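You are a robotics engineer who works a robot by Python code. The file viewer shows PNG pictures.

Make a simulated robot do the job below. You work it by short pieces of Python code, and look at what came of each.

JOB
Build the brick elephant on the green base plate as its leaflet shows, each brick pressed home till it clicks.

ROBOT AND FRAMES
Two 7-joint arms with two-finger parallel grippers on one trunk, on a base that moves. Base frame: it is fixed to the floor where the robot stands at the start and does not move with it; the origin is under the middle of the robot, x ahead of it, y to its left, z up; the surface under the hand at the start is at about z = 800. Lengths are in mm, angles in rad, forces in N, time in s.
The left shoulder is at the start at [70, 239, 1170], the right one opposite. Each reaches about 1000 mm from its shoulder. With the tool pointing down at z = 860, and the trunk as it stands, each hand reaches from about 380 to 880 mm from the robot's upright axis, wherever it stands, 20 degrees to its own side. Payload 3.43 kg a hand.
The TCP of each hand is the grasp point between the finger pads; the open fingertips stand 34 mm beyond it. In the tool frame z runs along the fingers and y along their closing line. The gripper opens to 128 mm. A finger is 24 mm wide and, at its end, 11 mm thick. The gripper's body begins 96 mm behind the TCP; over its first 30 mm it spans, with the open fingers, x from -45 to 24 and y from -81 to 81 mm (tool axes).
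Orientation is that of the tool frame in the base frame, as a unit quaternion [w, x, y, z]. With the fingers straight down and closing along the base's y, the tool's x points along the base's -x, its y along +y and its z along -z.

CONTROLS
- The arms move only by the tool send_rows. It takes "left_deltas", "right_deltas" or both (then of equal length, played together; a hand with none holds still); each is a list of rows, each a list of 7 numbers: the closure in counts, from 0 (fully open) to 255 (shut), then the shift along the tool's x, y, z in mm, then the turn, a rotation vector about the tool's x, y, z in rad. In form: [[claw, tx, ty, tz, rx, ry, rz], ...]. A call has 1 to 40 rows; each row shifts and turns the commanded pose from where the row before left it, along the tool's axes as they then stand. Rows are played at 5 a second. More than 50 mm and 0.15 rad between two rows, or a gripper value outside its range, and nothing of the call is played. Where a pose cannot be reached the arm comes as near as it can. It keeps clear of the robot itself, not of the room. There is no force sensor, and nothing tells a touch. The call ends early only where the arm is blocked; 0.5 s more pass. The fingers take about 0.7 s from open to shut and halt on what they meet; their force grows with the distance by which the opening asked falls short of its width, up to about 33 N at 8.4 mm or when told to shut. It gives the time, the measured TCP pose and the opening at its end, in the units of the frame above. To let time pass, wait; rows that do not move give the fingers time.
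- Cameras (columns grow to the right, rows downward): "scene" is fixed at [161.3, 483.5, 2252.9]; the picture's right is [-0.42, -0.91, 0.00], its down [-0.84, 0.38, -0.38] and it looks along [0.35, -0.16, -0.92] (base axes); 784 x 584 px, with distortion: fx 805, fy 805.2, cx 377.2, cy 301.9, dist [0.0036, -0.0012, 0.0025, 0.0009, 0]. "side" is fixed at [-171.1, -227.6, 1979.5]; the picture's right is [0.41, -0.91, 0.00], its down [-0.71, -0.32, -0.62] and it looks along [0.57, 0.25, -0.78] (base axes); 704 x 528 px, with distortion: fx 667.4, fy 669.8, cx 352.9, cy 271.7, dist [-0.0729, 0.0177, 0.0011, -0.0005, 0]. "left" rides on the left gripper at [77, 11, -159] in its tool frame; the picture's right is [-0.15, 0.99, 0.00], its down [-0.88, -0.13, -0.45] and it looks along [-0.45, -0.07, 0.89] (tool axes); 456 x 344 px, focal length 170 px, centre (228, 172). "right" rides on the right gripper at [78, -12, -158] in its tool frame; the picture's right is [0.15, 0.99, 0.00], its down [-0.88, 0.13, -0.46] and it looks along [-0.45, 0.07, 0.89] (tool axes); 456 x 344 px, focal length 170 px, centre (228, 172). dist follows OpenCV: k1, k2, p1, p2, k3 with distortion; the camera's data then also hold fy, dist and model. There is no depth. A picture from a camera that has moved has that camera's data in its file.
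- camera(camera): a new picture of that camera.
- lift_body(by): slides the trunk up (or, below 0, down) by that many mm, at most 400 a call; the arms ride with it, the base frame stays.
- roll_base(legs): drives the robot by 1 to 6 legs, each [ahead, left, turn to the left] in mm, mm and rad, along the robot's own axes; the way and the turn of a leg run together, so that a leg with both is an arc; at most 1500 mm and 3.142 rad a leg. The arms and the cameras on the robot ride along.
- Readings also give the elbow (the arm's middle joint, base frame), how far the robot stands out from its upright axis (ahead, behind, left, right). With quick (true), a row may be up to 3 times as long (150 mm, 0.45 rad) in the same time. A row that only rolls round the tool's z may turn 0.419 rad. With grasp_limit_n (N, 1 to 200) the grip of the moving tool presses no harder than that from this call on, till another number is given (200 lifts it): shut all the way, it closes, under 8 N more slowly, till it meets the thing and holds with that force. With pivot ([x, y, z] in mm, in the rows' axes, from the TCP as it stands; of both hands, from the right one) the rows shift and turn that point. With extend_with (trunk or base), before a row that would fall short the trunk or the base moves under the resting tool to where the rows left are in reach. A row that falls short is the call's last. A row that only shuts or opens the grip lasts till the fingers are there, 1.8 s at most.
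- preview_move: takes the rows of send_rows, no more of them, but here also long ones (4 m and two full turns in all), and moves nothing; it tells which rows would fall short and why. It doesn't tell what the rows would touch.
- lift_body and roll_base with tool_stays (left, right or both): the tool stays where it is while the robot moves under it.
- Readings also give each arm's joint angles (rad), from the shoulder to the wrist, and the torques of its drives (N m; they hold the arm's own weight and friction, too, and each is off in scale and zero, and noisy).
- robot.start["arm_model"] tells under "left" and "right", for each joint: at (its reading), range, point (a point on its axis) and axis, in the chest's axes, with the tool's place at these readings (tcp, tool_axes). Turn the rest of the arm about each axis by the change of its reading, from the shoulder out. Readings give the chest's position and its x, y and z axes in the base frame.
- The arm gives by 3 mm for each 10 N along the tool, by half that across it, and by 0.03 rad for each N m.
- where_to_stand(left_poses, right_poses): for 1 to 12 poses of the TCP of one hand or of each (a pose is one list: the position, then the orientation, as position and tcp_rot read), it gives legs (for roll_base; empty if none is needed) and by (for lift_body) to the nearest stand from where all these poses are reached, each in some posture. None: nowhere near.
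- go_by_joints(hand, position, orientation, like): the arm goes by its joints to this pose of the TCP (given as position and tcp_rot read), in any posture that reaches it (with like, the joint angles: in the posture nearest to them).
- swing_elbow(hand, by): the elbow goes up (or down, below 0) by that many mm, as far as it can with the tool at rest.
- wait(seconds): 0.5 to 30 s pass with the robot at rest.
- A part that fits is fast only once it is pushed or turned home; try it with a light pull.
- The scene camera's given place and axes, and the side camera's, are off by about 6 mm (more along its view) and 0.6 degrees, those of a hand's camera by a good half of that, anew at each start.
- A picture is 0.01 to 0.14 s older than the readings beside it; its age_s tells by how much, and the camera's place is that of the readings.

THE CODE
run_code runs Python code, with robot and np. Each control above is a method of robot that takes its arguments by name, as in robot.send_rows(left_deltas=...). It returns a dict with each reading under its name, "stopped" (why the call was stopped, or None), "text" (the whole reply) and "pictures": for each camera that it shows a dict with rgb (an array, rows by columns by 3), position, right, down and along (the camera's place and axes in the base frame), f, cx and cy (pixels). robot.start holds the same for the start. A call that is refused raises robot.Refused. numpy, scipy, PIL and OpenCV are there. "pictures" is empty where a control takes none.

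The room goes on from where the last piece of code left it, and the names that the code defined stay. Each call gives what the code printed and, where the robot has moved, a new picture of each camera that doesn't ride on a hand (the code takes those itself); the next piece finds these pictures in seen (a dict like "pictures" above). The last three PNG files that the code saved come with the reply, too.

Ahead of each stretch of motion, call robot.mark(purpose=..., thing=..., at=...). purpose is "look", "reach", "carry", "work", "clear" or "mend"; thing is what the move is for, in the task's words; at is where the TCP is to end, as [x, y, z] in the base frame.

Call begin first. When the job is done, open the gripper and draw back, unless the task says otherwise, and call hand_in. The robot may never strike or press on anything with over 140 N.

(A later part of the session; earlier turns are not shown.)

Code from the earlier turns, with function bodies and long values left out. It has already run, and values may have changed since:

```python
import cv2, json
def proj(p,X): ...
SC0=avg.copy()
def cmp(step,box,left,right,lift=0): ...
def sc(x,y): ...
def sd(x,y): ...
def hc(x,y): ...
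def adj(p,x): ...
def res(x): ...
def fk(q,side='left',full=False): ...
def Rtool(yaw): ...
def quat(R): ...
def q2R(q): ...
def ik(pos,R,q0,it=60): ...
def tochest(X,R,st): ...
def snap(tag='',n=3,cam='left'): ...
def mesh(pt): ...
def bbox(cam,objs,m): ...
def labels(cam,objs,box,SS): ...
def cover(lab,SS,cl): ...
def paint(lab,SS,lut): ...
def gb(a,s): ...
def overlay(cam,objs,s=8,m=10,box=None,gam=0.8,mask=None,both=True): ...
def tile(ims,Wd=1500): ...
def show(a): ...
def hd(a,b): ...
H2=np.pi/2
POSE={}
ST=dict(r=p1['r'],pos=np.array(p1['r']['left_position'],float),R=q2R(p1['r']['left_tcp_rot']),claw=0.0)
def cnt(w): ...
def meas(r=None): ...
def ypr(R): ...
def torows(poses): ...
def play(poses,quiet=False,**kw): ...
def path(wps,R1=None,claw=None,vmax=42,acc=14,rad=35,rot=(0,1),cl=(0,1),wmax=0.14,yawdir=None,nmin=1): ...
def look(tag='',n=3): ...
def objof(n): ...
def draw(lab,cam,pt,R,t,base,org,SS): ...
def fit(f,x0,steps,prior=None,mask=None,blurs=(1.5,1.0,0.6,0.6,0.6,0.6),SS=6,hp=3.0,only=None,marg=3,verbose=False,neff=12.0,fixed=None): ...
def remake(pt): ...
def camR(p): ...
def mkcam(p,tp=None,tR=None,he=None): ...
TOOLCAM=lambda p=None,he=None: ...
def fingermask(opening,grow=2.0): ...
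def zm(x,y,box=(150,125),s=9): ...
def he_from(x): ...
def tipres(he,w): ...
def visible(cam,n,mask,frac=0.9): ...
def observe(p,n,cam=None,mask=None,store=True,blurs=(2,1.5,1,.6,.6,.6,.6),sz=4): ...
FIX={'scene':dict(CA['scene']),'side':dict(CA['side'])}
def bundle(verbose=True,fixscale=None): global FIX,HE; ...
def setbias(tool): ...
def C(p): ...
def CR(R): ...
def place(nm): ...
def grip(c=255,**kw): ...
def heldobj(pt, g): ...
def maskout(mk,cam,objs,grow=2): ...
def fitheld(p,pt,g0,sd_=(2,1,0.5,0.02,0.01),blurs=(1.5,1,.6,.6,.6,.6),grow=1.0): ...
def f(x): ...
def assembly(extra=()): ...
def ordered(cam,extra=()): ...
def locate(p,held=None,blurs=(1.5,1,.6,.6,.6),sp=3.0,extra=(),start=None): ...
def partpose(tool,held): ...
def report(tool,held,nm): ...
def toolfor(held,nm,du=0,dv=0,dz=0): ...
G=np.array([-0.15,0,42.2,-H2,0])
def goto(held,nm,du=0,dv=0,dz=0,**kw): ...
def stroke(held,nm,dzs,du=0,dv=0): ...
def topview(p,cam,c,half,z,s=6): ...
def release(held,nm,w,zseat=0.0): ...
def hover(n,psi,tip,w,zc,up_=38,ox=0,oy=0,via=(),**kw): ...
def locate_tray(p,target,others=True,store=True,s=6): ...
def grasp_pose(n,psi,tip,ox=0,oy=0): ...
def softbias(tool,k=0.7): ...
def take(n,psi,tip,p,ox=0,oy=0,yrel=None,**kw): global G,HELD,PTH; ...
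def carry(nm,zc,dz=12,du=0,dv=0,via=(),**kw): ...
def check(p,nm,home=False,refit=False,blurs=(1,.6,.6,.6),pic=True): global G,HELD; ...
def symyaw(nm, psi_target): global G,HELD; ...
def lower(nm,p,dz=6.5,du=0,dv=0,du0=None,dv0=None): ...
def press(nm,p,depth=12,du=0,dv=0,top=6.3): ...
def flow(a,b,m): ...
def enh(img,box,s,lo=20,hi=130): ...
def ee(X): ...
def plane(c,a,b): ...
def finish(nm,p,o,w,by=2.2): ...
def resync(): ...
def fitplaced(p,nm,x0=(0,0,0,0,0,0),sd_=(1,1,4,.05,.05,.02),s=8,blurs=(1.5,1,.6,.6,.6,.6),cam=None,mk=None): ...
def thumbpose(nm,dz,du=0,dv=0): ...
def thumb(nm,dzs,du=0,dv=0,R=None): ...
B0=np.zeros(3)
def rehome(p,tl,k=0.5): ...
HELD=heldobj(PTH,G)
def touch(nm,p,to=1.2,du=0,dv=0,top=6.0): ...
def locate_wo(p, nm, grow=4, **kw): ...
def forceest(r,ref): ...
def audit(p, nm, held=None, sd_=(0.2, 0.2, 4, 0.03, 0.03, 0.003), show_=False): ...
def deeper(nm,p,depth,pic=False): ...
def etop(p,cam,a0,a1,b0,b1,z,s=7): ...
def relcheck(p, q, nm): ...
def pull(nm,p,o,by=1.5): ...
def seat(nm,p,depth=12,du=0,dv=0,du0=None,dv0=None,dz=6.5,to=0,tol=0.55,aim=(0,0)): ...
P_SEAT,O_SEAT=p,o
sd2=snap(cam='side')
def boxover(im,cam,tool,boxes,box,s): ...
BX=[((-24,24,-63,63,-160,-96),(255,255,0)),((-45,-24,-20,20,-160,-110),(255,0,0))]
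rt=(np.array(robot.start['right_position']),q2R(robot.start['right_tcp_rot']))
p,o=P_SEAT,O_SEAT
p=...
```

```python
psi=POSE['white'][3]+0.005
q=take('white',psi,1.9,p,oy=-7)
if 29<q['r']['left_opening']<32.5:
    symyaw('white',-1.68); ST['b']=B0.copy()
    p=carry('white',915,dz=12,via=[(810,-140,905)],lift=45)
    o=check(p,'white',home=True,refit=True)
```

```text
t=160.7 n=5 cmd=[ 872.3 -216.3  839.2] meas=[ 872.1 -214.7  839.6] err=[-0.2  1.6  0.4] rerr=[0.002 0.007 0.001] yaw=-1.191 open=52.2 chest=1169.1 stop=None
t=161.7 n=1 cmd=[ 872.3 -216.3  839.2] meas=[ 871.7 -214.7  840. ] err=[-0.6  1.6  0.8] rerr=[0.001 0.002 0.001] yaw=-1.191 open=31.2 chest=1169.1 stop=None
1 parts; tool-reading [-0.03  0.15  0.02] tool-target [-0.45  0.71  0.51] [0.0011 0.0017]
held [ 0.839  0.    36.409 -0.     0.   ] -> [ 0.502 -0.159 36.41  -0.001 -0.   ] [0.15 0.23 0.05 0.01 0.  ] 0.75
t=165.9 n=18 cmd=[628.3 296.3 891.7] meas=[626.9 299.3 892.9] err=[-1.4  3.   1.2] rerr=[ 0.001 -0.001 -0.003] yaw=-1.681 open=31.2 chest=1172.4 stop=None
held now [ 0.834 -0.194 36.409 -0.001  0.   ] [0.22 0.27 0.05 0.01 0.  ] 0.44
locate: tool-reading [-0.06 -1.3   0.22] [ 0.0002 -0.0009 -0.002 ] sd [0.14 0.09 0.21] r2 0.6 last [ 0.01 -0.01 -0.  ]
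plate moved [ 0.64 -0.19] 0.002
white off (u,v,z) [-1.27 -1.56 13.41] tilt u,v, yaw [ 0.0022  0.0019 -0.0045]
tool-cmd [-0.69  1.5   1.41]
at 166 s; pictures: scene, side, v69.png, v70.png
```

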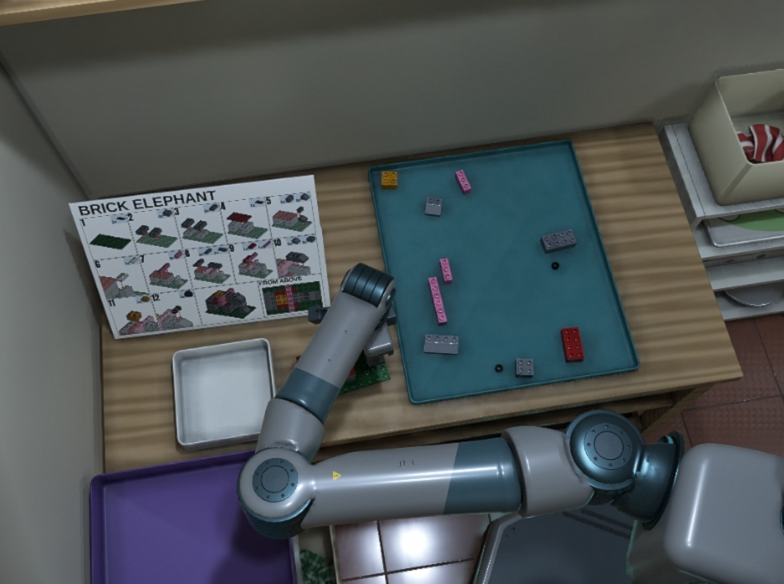

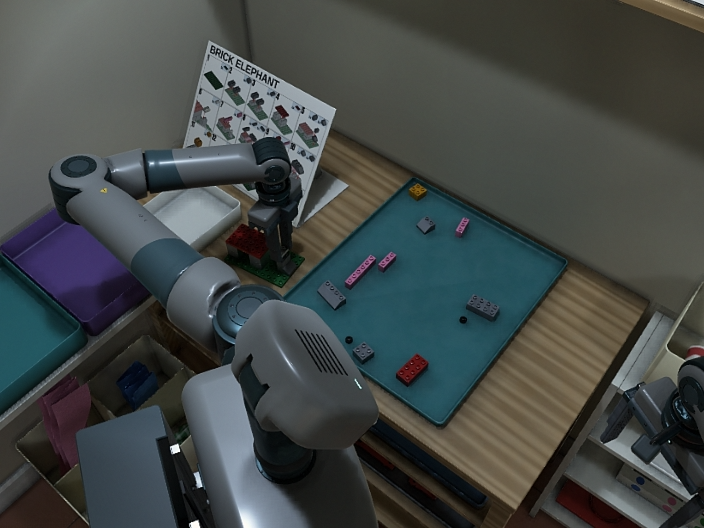

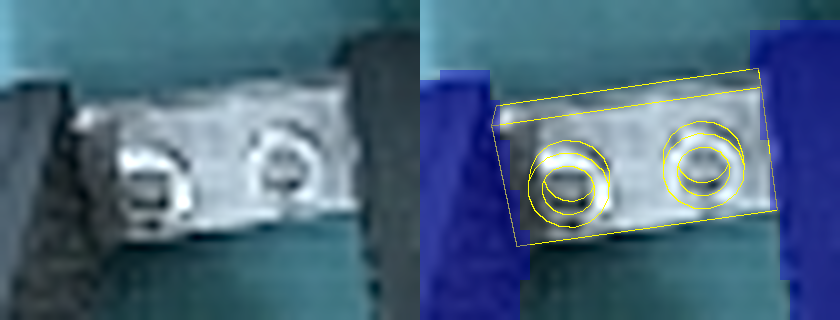

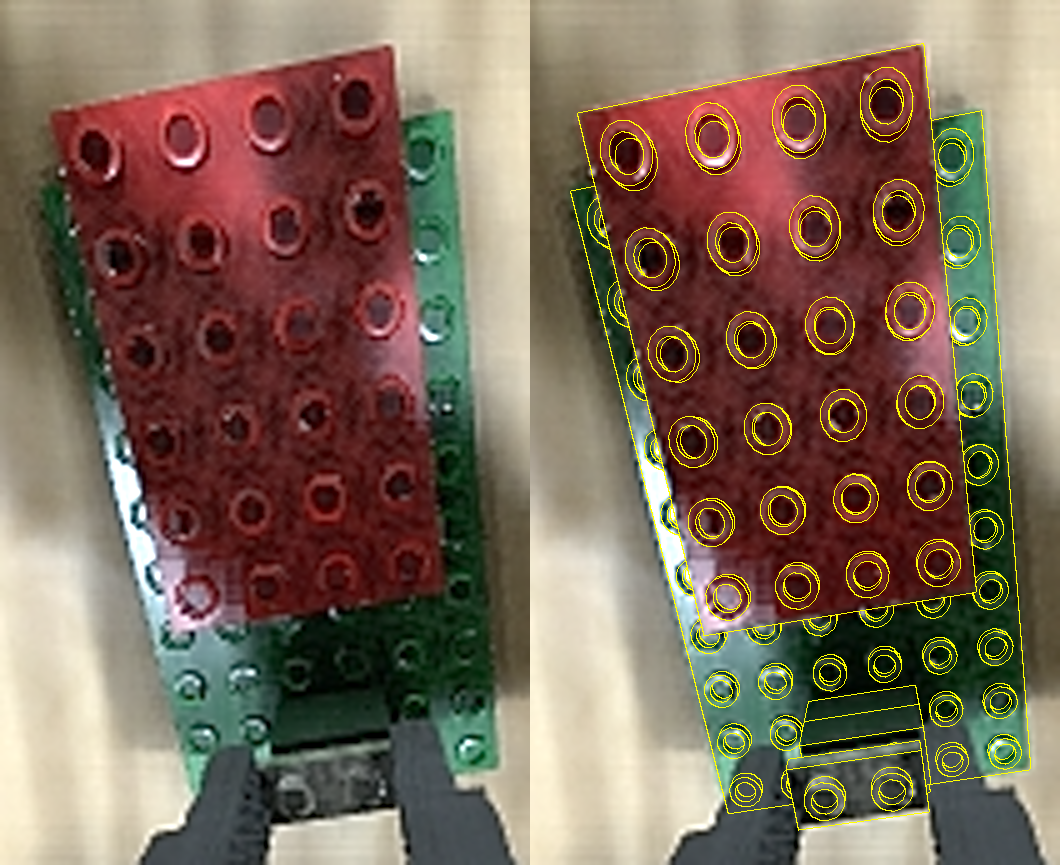

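```python
def check(p,nm,home=False,refit=False,blurs=(1,.6,.6,.6),pic=True):
    global G,HELD
    if refit:
        g0=G.copy(); g0[1]=0.05
        g,sg,r2,im=fitheld(p,PTH,g0,sd_=(0.35,0.1,0.05,0.005,0.003),blurs=(1,.6,.6,.6)); print('held now',np.round(g,3),np.round(sg,2),round(r2,2)); G=g; HELD=heldobj(PTH,G)
    tl=locate(p,HELD,blurs=(2.5,2,1.5,1,.6,.6,.6) if home else (1.5,)+blurs)
    if home: tl=rehome(p,tl)
    o=report(tl,HELD,nm); print('tool-cmd',np.round(tl[0]-ST['pos'],2))
    if pic:
        cam=mkcam(p); objs,_=ordered(cam); t,R=partpose(tl,HELD); show(overlay(cam,objs+[(PTH,R,t)],s=5,m=6))
    return o
G[0]=0.7; G[1]=0.05; HELD=heldobj(PTH,G)
p,o,ok=seat('white',p,depth=9)
```

```text
t=166.8 n=3 cmd=[629.5 295.  884.9] meas=[630.8 297.7 886.2] err=[1.3 2.7 1.3] rerr=[ 0.002 -0.002 -0.006] yaw=-1.681 open=31.2 chest=1172.4 stop=None
locate: tool-reading [-0.83 -1.41  0.24] [ 0.0005 -0.0005 -0.0001] sd [0.13 0.08 0.2 ] r2 0.61 last [ 0.03  0.01 -0.01]
white off (u,v,z) [-0.17  1.2   6.74] tilt u,v, yaw [ 0.0018  0.0022 -0.0046]
tool-cmd [0.52 1.32 1.51]
t=168.1 n=5 cmd=[628.3 295.  878.2] meas=[628.2 296.  881.7] err=[-0.1  1.   3.5] rerr=[ 0.005 -0.005 -0.01 ] yaw=-1.684 open=31.2 chest=1172.5 stop=None
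[-3.36, 2.97, 6.4, 0.92, 0.4, -0.15, 0.12]
held now [ 0.737  0.048 36.411 -0.001  0.   ] [0.21 0.1  0.05 0.   0.  ] 0.46
locate: tool-reading [ 0.22 -0.12  0.39] [ 0.0002 -0.0007  0.0023] sd [0.12 0.07 0.19] r2 0.62 last [ 0.03 -0.   -0.  ]
white off (u,v,z) [ 0.34 -0.2   2.38] tilt u,v, yaw [ 0.0047  0.0052 -0.0047]
tool-cmd [0.11 0.87 3.89]
t=169.1 n=3 cmd=[628.3 295.  869.2] meas=[627.9 296.3 879.7] err=[-0.4  1.3 10.5] rerr=[ 0.005 -0.005 -0.01 ] yaw=-1.684 open=31.2 chest=1173.4 stop=None
[-3.94, -0.57, 2.77, 0.87, 0.89, 0.39, 0.06] 31.2
held now [ 0.688  0.049 36.412 -0.     0.001] [0.2  0.1  0.05 0.   0.  ] 0.48
locate: tool-reading [ 0.48 -0.42 -0.08] [-0.     -0.0007  0.0054] sd [0.12 0.07 0.18] r2 0.62 last [-0.01 -0.01 -0.02]
white off (u,v,z) [ 0.31 -0.24 -0.1 ] tilt u,v, yaw [ 0.0047  0.0052 -0.0012]
tool-cmd [ 0.07  0.87 10.42]
at 169 s; pictures: scene, side, v71.png
```

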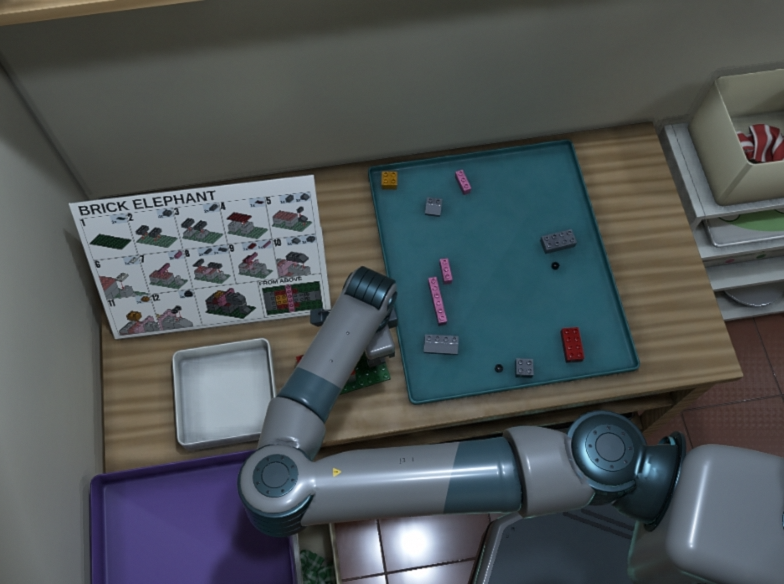

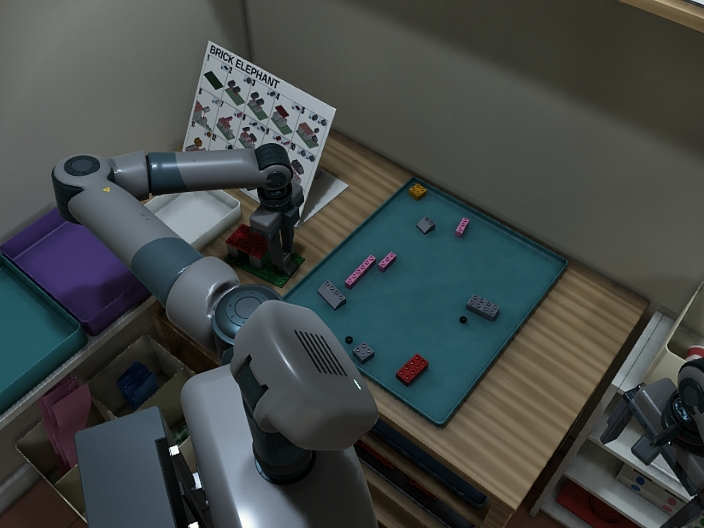

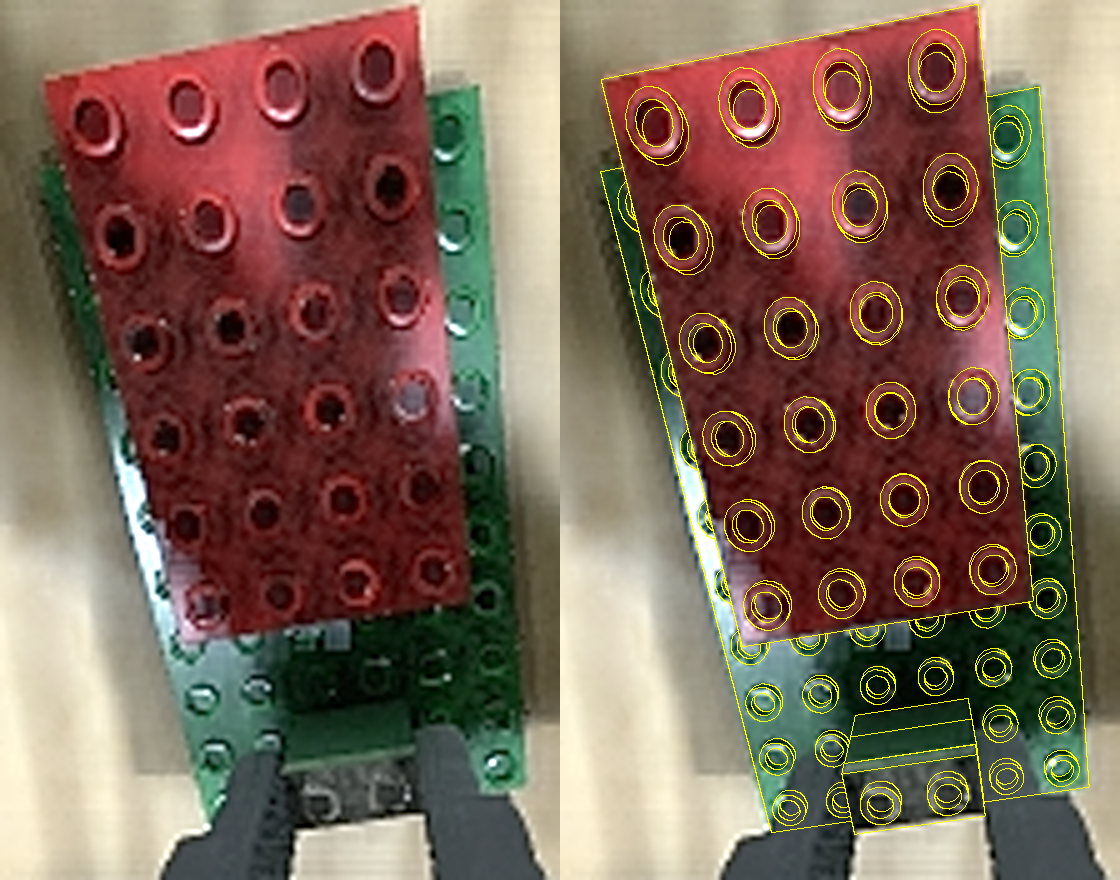

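```python
if finish('white',p,o,42,by=0.8):
    THING='pink 1x3 brick'
    psi=POSE['p3b'][3]+H2-2*np.pi
    p=hover('p3b',psi,7.8,32,912,ox=-8,cl=(0.25,0.6))
    locate_tray(p,'p3b'); print(ST['r']['left_joint angles'],ee(p['tool'][0]))
```

```text
t=170.2 n=3 cmd=[628.3 295.  878.9] meas=[629.  297.5 879.7] err=[0.7 2.5 0.8] rerr=[ 0.002 -0.002 -0.007] yaw=-1.681 open=31.2 chest=1173.3 stop=None
part against model after the pull: shift [ 0.12  0.04 -0.27] turn [0.0025 0.0045 0.    ]
hand rose 0.0 room moved px 0.8
t=171.1 n=3 cmd=[628.3 295.  877.5] meas=[627.9 296.5 879.2] err=[-0.4  1.5  1.7] rerr=[ 0.002  0.001 -0.007] yaw=-1.681 open=42.0 chest=1173.5 stop=None
t=175.4 n=19 cmd=[895.1 -32.4 883.4] meas=[894.6 -32.5 885.2] err=[-0.5 -0.1  1.8] rerr=[-0.002  0.002 -0.006] yaw=-0.072 open=32.1 chest=1169.3 stop=None
orange 0.83, p3b 0.92, s22a 0.83, 
target resid [-0.271 -0.032  0.807  0.004]
tool-reading [-0.32  0.62 -0.25] tool-cmd [-0.83  0.56  1.54] p3b [903.158 -33.08  803.625   4.648] HE [  75.88   13.97 -157.33]
[1.503, 1.089, -1.59, 1.279, 1.564, -1.482, 0.89] [[872.  200.8 885. ]]
at 175 s; pictures: scene, side, v72.png
```

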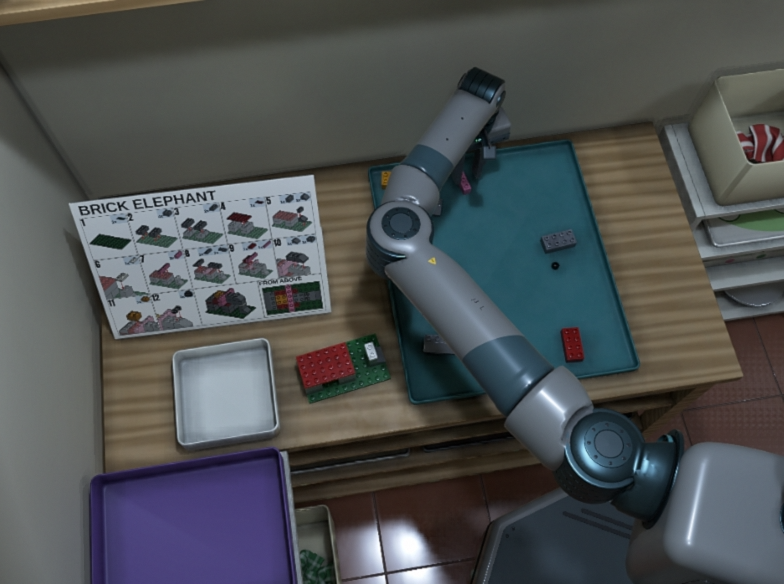

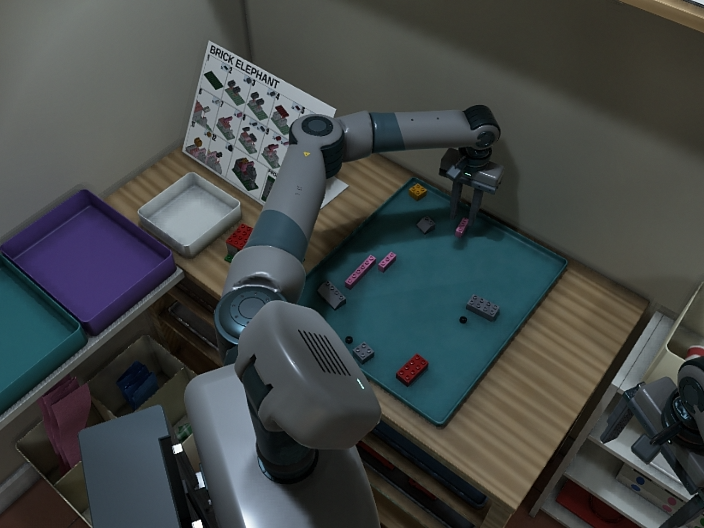

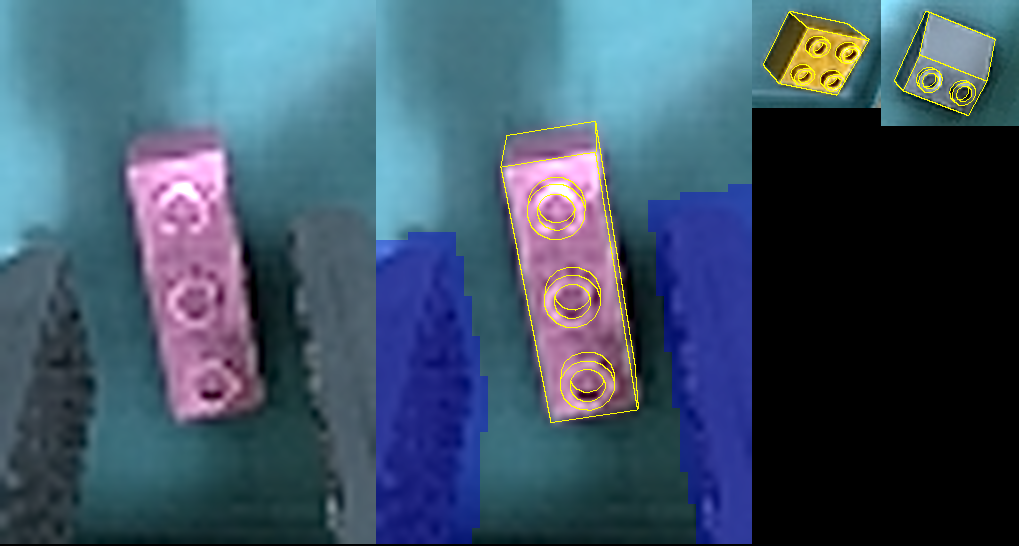

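```python
psi=POSE['p3b'][3]+H2-2*np.pi
q=take('p3b',psi,7.8,p,ox=-8)
if 13<q['r']['left_opening']<16.5:
    symyaw('earB',-0.11); ST['b']=B0.copy()
    p=carry('earB',928,dz=12,lift=70)
    o=check(p,'earB',home=True,refit=True)
```

```text
t=177.0 n=5 cmd=[895.8 -33.  844.3] meas=[895.5 -31.5 846.1] err=[-0.3  1.5  1.8] rerr=[-0.002  0.     0.002] yaw=-0.060 open=32.1 chest=1169.3 stop=None
t=177.7 n=1 cmd=[895.8 -33.  844.3] meas=[895.1 -31.3 846.5] err=[-0.7  1.7  2.2] rerr=[-0.002  0.002  0.002] yaw=-0.060 open=14.3 chest=1169.3 stop=None
1 parts; tool-reading [-0.03 -0.18 -0.08] tool-target [-0.11  1.09  0.99] [-0.002   0.0021]
held [ 8.18   0.    42.785  4.712  0.   ] -> [ 8.781  0.027 42.782  4.714 -0.001] [0.17 0.18 0.05 0.01 0.  ] 0.68
t=181.3 n=16 cmd=[650.8 357.6 904.5] meas=[650.8 358.5 906. ] err=[0.  0.9 1.5] rerr=[ 0.002 -0.003 -0.001] yaw=-0.110 open=14.3 chest=1170.7 stop=None
held now [ 8.852  0.056 42.782 -1.568 -0.   ] [0.25 0.1  0.05 0.   0.  ] 0.35
locate: tool-reading [-0.05 -0.5   0.54] [ 0.0001 -0.      0.0076] sd [0.13 0.13 0.27] r2 0.65 last [ 0.01 -0.03 -0.01]
plate moved [-0.02  0.18] -0.0076
earB off (u,v,z) [-0.56  0.1  14.07] tilt u,v, yaw [0.0022 0.0022 0.0068]
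tool-cmd [0.01 0.44 2.05]
at 181 s; pictures: scene, side, v73.png, v74.png
```

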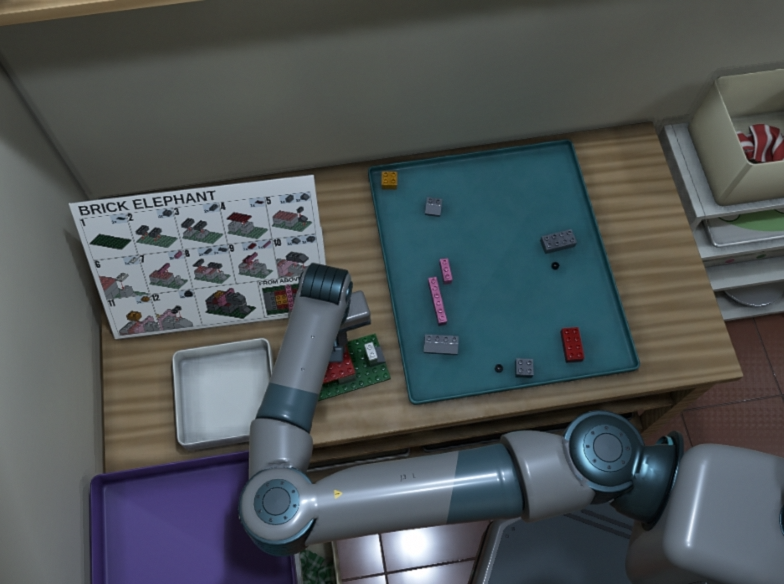

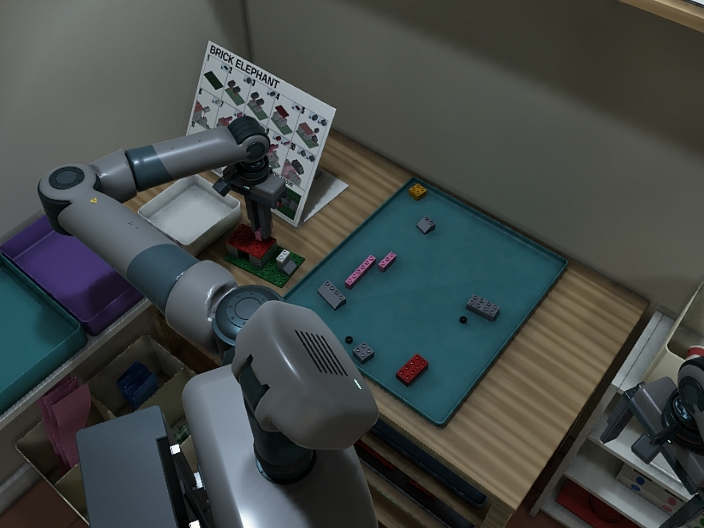

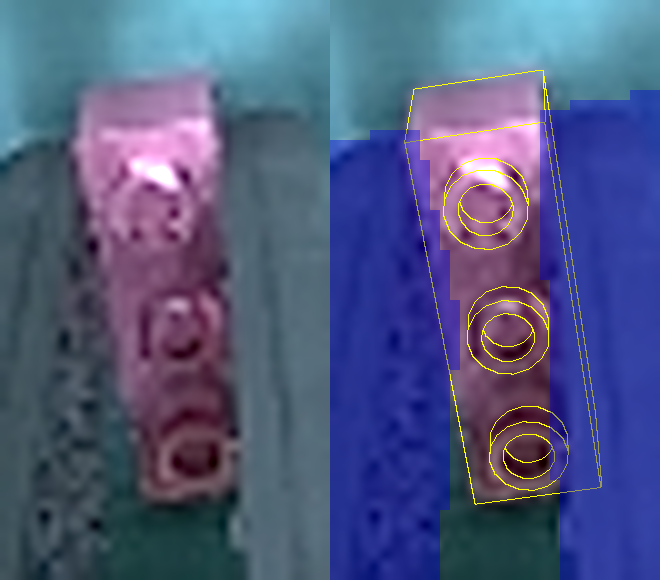

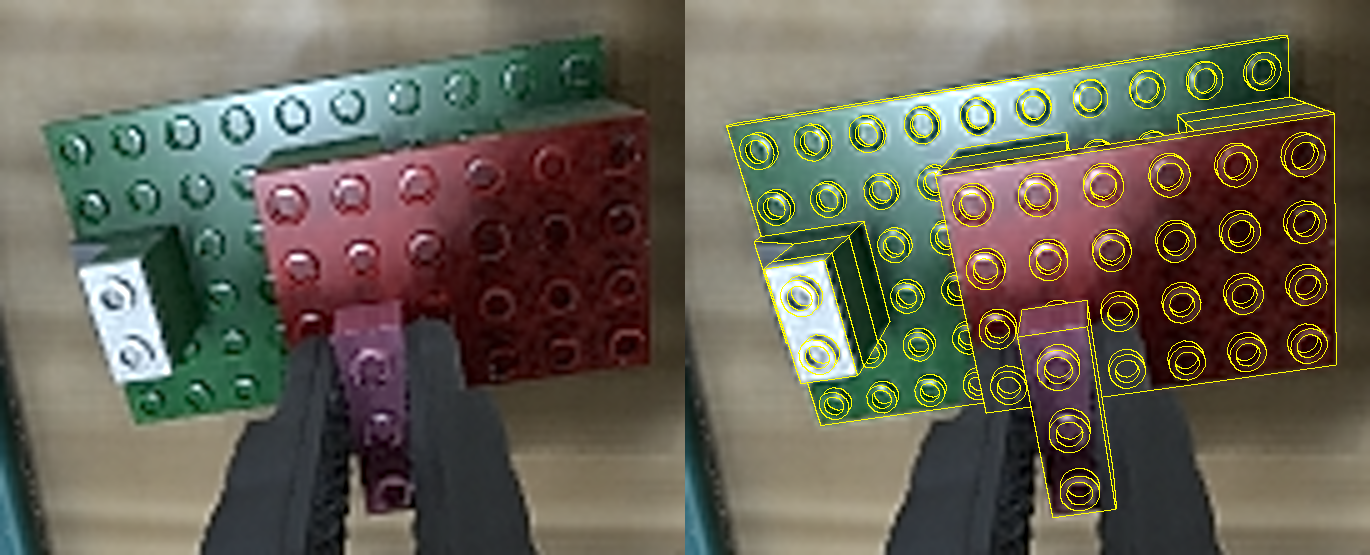

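```python
for nm in['redpl','white']: audit(p,nm,HELD)
p,o,ok=seat('earB',p,depth=11)
```

```text
audit redpl [ 0.04 -0.11  1.01] [-0.015 -0.003  0.001] sd [0.116 0.14  0.463 0.012 0.012 0.002] cam [-0.11  0.13  0.53]
audit white [-0.03  0.03 -0.17] [0.    0.003 0.   ] sd [0.171 0.158 0.557 0.017 0.02  0.003] cam [-0.05  0.09  0.11]
t=182.3 n=3 cmd=[650.7 357.3 897.1] meas=[651.4 360.2 899.3] err=[0.7 2.9 2.2] rerr=[ 0.     0.001 -0.002] yaw=-0.118 open=14.3 chest=1170.7 stop=None
locate: tool-reading [-0.35 -1.46  0.02] [-0.0004 -0.0005 -0.0008] sd [0.13 0.12 0.26] r2 0.64 last [ 0.    0.01 -0.01]
earB off (u,v,z) [-1.07  0.14  6.82] tilt u,v, yaw [-0.0011 -0.0005 -0.0021]
tool-cmd [0.33 1.48 2.18]
t=183.6 n=5 cmd=[650.4 356.2 890.3] meas=[650.1 357.5 894.5] err=[-0.3  1.3  4.2] rerr=[-0.    -0.    -0.003] yaw=-0.118 open=14.3 chest=1170.1 stop=None
[-4.37, 0.3, 7.12, 0.32, 0.24, -0.03, 0.06]
held now [ 8.918  0.051 42.783 -1.568 -0.   ] [0.26 0.1  0.05 0.   0.  ] 0.34
locate: tool-reading [ 1.28  0.2  -0.1 ] [-0.0001 -0.0006  0.0006] sd [0.12 0.12 0.24] r2 0.64 last [ 0. -0. -0.]
earB off (u,v,z) [-0.1   0.74  1.92] tilt u,v, yaw [ 0.0007 -0.0001 -0.    ]
tool-cmd [0.98 1.52 4.09]
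t=184.7 n=4 cmd=[650.4 356.2 879.3] meas=[652.1 358.9 892.8] err=[ 1.7  2.7 13.5] rerr=[ 0.004 -0.    -0.001] yaw=-0.116 open=14.3 chest=1171.2 stop=None
[-6.18, -0.1, 1.43, 1.55, 0.83, 0.52, 0.15] 14.3
held now [ 8.915  0.054 42.783 -1.567  0.   ] [0.26 0.1  0.05 0.   0.  ] 0.31
locate: tool-reading [-0.79 -1.4  -0.97] [-0.     -0.0006 -0.0004] sd [0.11 0.11 0.23] r2 0.64 last [-0.   -0.    0.01]
earB off (u,v,z) [-0.08  0.67 -0.65] tilt u,v, yaw [0.0002 0.004  0.0016]
tool-cmd [ 0.91  1.32 12.52]
at 185 s; pictures: scene, side, v75.png
```

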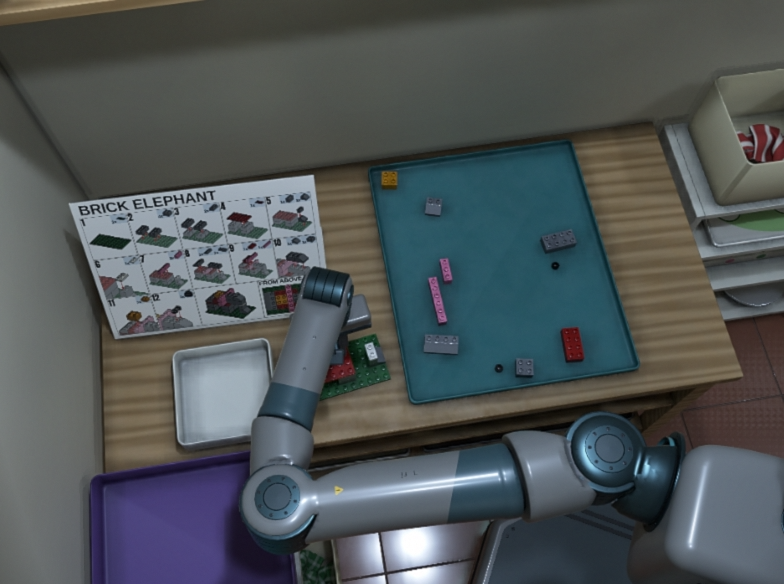

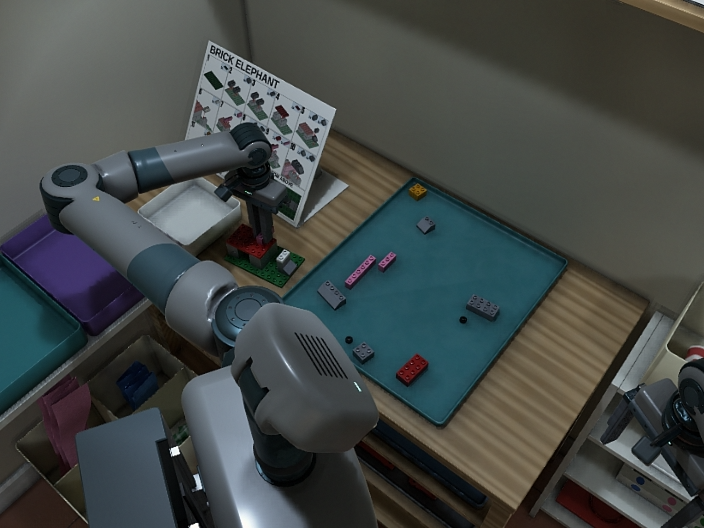

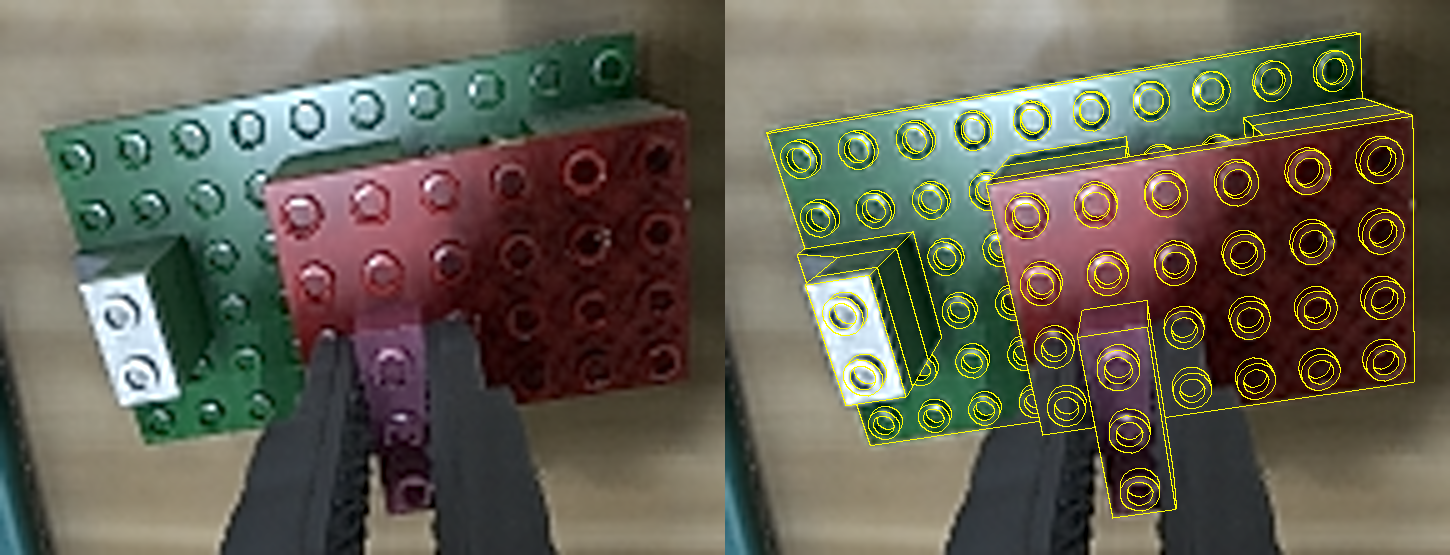

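```python
B0=np.array([0.2,1.1,1.3])
if finish('earB',p,o,28,by=1.3):
    psi=POSE['p3a'][3]+H2-2*np.pi
    p=hover('p3a',psi,7.5,30,935,ox=8)
    locate_tray(p,'p3a'); print(ST['r']['left_joint angles'],ee(p['tool'][0]),ee(POSE['p6'][:3]),ee(POSE['p3a'][:3]))
```

```text
t=186.2 n=3 cmd=[650.4 356.2 891. ] meas=[651.4 358.9 891.4] err=[1.  2.7 0.4] rerr=[-0.002 -0.    -0.003] yaw=-0.118 open=14.3 chest=1168.5 stop=None
part against model after the pull: shift [ 0.    0.05 -0.03] turn [-0.0022  0.0014  0.0001]
hand rose -1.4 room moved px 0.8
t=187.3 n=3 cmd=[650.4 356.2 889.1] meas=[650.7 357.7 891.3] err=[0.3 1.5 2.2] rerr=[-0.002  0.002 -0.003] yaw=-0.118 open=28.5 chest=1168.5 stop=None
t=190.2 n=12 cmd=[740.5  85.8 881.8] meas=[741.7  86.3 883.8] err=[1.2 0.5 2. ] rerr=[ 0.004  0.001 -0.001] yaw=-0.263 open=29.9 chest=1169.7 stop=None
p6 0.92, p3a 0.86, blkB 0.93, 
target resid [-0.189  0.004  0.835  0.01 ]
tool-reading [-0.7   0.33 -0.51] tool-cmd [0.48 0.85 1.46] p3a [733.029  88.908 803.712   4.452] HE [  75.88   13.95 -157.36]
[1.47, 1.515, -1.602, 1.957, 1.515, -1.452, 0.953] [[693.3 275.6 883.3]] [[624.4 304.1 803.7]] [[685.  275.7 803.7]]
at 190 s; pictures: scene, side, v76.png
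```

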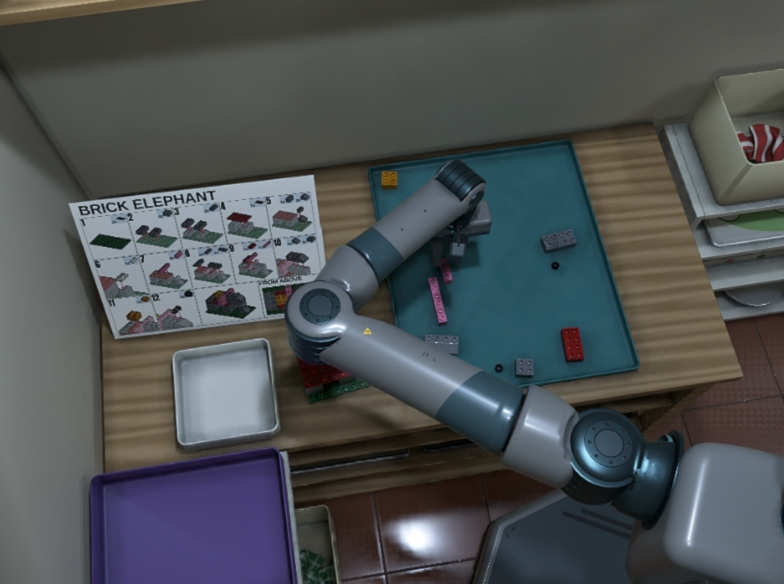

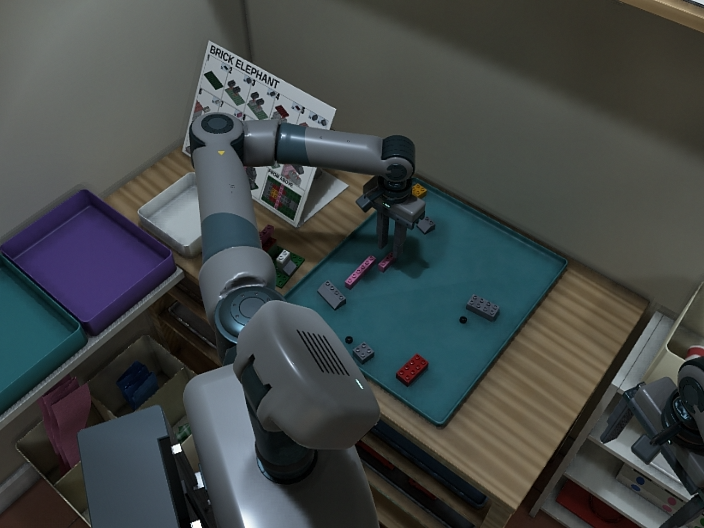

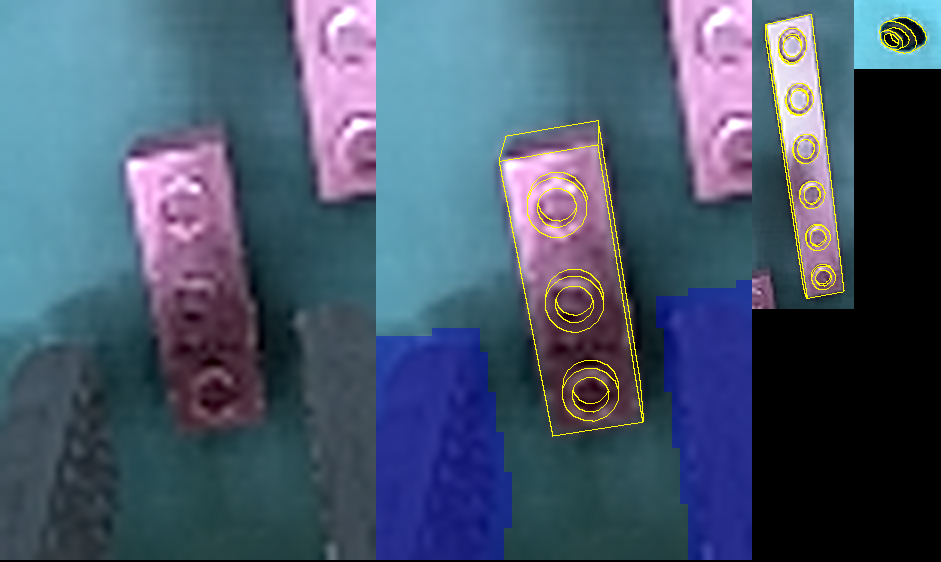

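```python
psi=POSE['p3a'][3]+H2-2*np.pi
q=take('p3a',psi,7.5,p,ox=8)
if 13<q['r']['left_opening']<16.5:
    symyaw('earA',-0.11); ST['b']=B0.copy()
    p=carry('earA',938,dz=27,dv=-2.5,lift=85)
    o=check(p,'earA',home=True,refit=True)
```

```text
t=191.6 n=5 cmd=[740.4  85.9 843.8] meas=[739.5  87.7 845.8] err=[-0.9  1.8  2. ] rerr=[ 0.003  0.002 -0.005] yaw=-0.265 open=29.9 chest=1169.7 stop=None
t=192.6 n=1 cmd=[740.4  85.9 843.8] meas=[739.8  88.2 845.3] err=[-0.6  2.3  1.5] rerr=[ 0.003  0.002 -0.003] yaw=-0.263 open=14.4 chest=1169.7 stop=None
1 parts; tool-reading [ 0.01 -0.36 -0.11] tool-target [-0.95  0.99 -0.02] [0.0022 0.0017]
held [-6.828  0.    41.495  4.712  0.   ] -> [-6.223 -0.014 41.493  4.717 -0.001] [0.16 0.16 0.05 0.01 0.  ] 0.68
t=195.9 n=13 cmd=[615.4 360.6 916.9] meas=[615.5 362.7 918.4] err=[0.1 2.1 1.5] rerr=[ 0.002  0.003 -0.003] yaw=-0.122 open=14.4 chest=1170.7 stop=None
held now [-6.208  0.058 41.492 -1.566 -0.001] [0.17 0.09 0.05 0.   0.  ] 0.49
locate: tool-reading [ 1.4  -0.41  0.76] [ 0.0001 -0.0001 -0.001 ] sd [0.17 0.15 0.28] r2 0.73 last [-0.03  0.01 -0.01]
plate moved [-1.36 -0.06] 0.001
earA off (u,v,z) [-0.9  -1.34 27.97] tilt u,v, yaw [-0.0031  0.0019 -0.0043]
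tool-cmd [0.17 1.59 2.25]
at 196 s; pictures: scene, side, v77.png, v78.png
```

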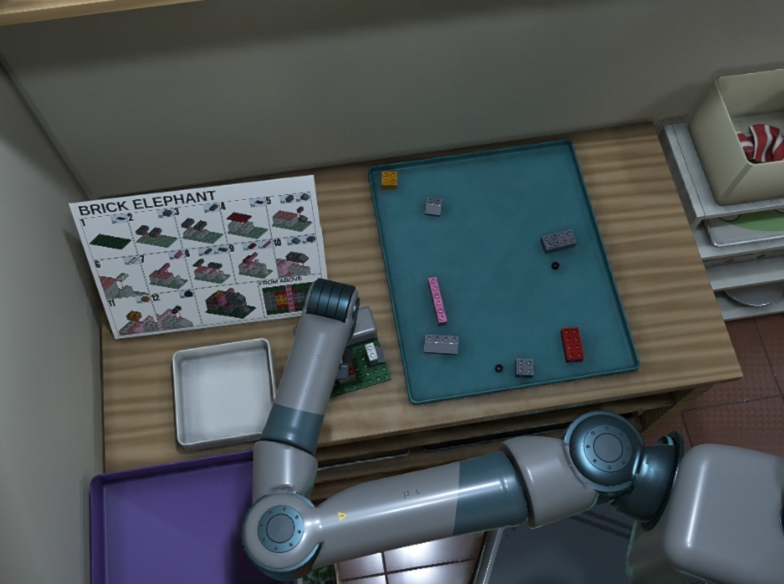

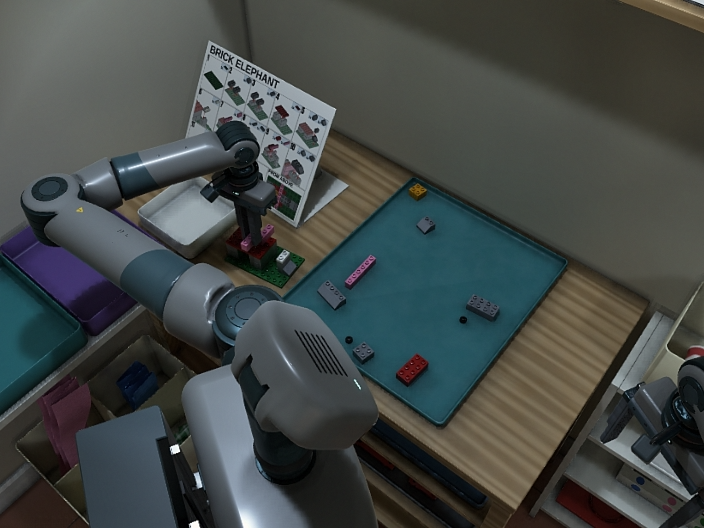

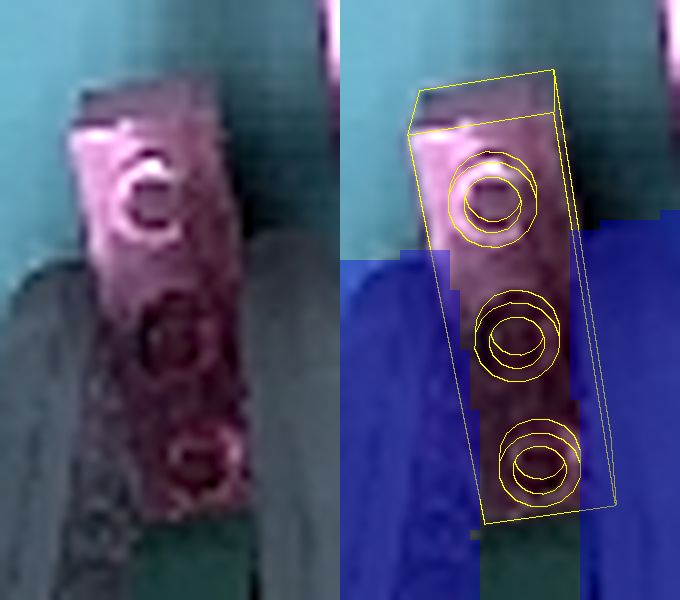

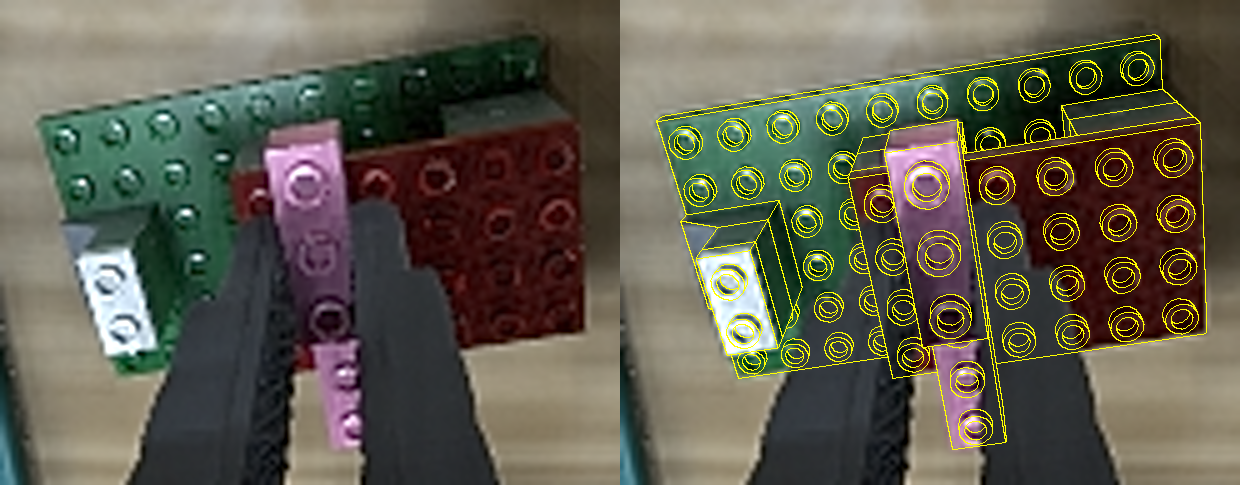

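```python
p,o,ok=seat('earA',p,depth=11,dv=-0.7,dv0=-2,aim=(0,0.15))
audit(p,'redpl',HELD)
```

```text
t=197.5 n=5 cmd=[615.8 359.8 895.6] meas=[615.1 361.7 897.1] err=[-0.7  1.9  1.5] rerr=[ 0.    -0.    -0.008] yaw=-0.124 open=14.4 chest=1170.4 stop=None
locate: tool-reading [-0.36  0.19  0.5 ] [ 0.0003 -0.0002  0.0006] sd [0.14 0.12 0.23] r2 0.74 last [-0.01  0.01 -0.  ]
earA off (u,v,z) [-0.42 -1.91  6.37] tilt u,v, yaw [ 0.001   0.0003 -0.0057]
tool-cmd [-1.03  2.05  2.03]
t=198.7 n=5 cmd=[617.8 359.2 889.2] meas=[617.5 362.1 892.4] err=[-0.3  2.9  3.2] rerr=[ 0.002 -0.001 -0.002] yaw=-0.116 open=14.4 chest=1170.5 stop=None
[-5.62, -0.69, 7.2, 0.84, 0.25, 0.12, 0.04]
held now [-6.259  0.051 41.492 -1.567 -0.001] [0.15 0.09 0.05 0.   0.  ] 0.58
locate: tool-reading [-0.48 -0.73  1.  ] [-0.0001 -0.0002  0.0003] sd [0.13 0.11 0.22] r2 0.73 last [ 0.01 -0.01 -0.01]
earA off (u,v,z) [-0.18  0.36  2.18] tilt u,v, yaw [0.0009 0.002  0.0016]
tool-cmd [-0.8   2.15  4.22]
t=199.8 n=4 cmd=[617.8 359.2 878.2] meas=[617.1 361.5 890.5] err=[-0.7  2.3 12.3] rerr=[ 0.002 -0.001 -0.002] yaw=-0.116 open=14.4 chest=1171.0 stop=None
[-6.36, -1.38, 2.63, 0.0, 0.45, 0.59, -0.01] 14.4
held now [-6.301  0.066 41.492 -1.567 -0.001] [0.15 0.09 0.05 0.   0.  ] 0.58
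locate: tool-reading [-0.1  -0.2   0.08] [ 0.     -0.0002 -0.0003] sd [0.13 0.12 0.23] r2 0.71 last [-0.02 -0.    0.  ]
earA off (u,v,z) [-0.13  0.3  -0.64] tilt u,v, yaw [0.001  0.0021 0.0005]
tool-cmd [-0.82  2.08 12.4 ]
audit redpl [ 0.09 -0.2  -0.45] [-0.018  0.002  0.001] sd [0.119 0.151 0.41  0.008 0.009 0.002] cam [ 0.01 -0.12 -0.49]
at 200 s; pictures: scene, side, v79.png
```

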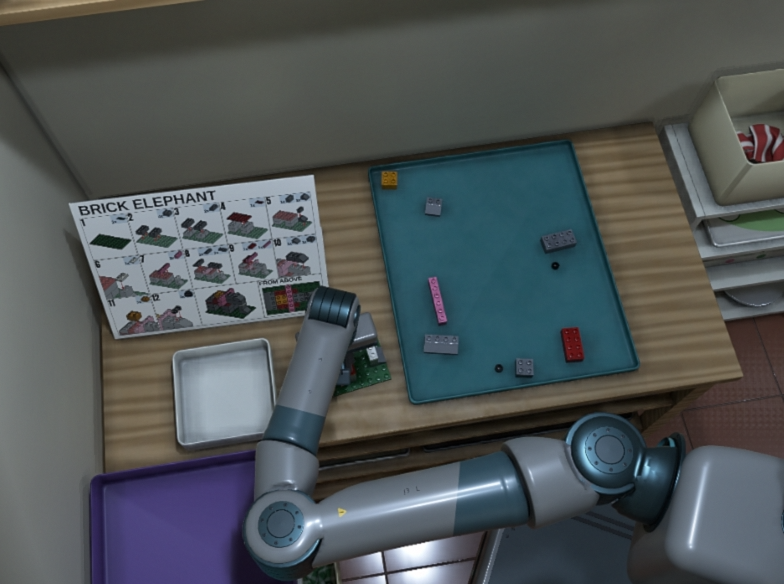

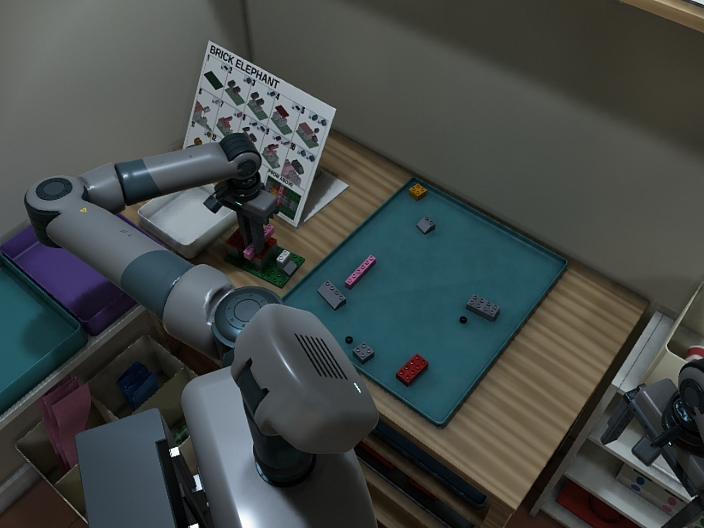

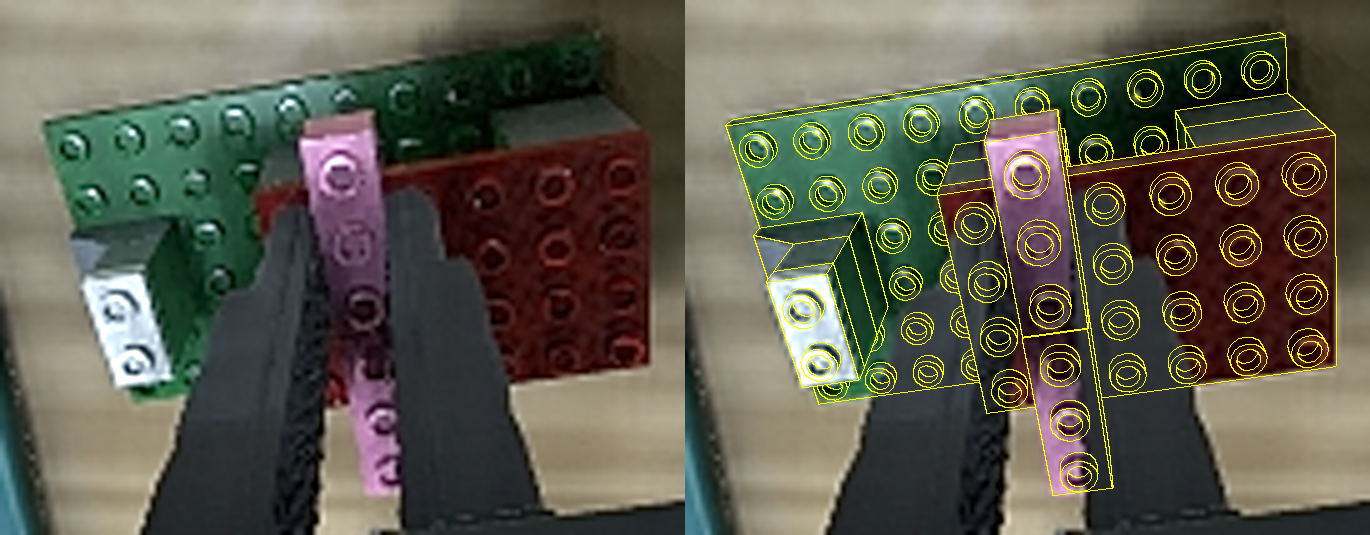

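```python
B0=np.array([0.0,1.6,1.6])
if finish('earA',p,o,28,by=2.4):
    THING='grey 2x4 slope'
    psi=POSE['s24'][3]+np.pi
    p=hover('s24',psi,4.5,78,932,ox=1.5,cl=(0.3,0.75))
    locate_tray(p,'s24'); print(ST['r']['left_joint angles'])
```

```text
t=201.0 n=3 cmd=[617.8 359.2 890.9] meas=[617.8 361.3 893. ] err=[-0.   2.1  2.1] rerr=[ 0.002  0.001 -0.002] yaw=-0.116 open=14.4 chest=1168.9 stop=None
part against model after the pull: shift [-0.1   0.04  0.26] turn [ 0.0014 -0.0005  0.0007]
hand rose 2.5 room moved px 1.29
t=201.8 n=3 cmd=[617.8 359.2 887.9] meas=[617.7 361.7 889.8] err=[-0.1  2.5  1.9] rerr=[-0.002  0.001  0.   ] yaw=-0.114 open=28.2 chest=1168.9 stop=None
t=204.5 n=10 cmd=[599.4 161.9 878.6] meas=[599.8 165.1 882.3] err=[0.4 3.2 3.7] rerr=[ 0.004 -0.001 -0.002] yaw=-0.485 open=78.4 chest=1168.4 stop=None
g22a 0.9, s24 0.83, blkA 0.9, 
target resid [ 0.089  0.159 -0.205  0.011]
tool-reading [ 0.24  0.02 -0.67] tool-cmd [0.68 3.17 3.03] s24 [598.018 164.327 803.7    -3.623] HE [  75.83   13.9  -157.34]
[1.452, 1.833, -1.653, 2.402, 1.44, -1.417, 0.86]
at 204 s; pictures: scene, side, v80.png
```

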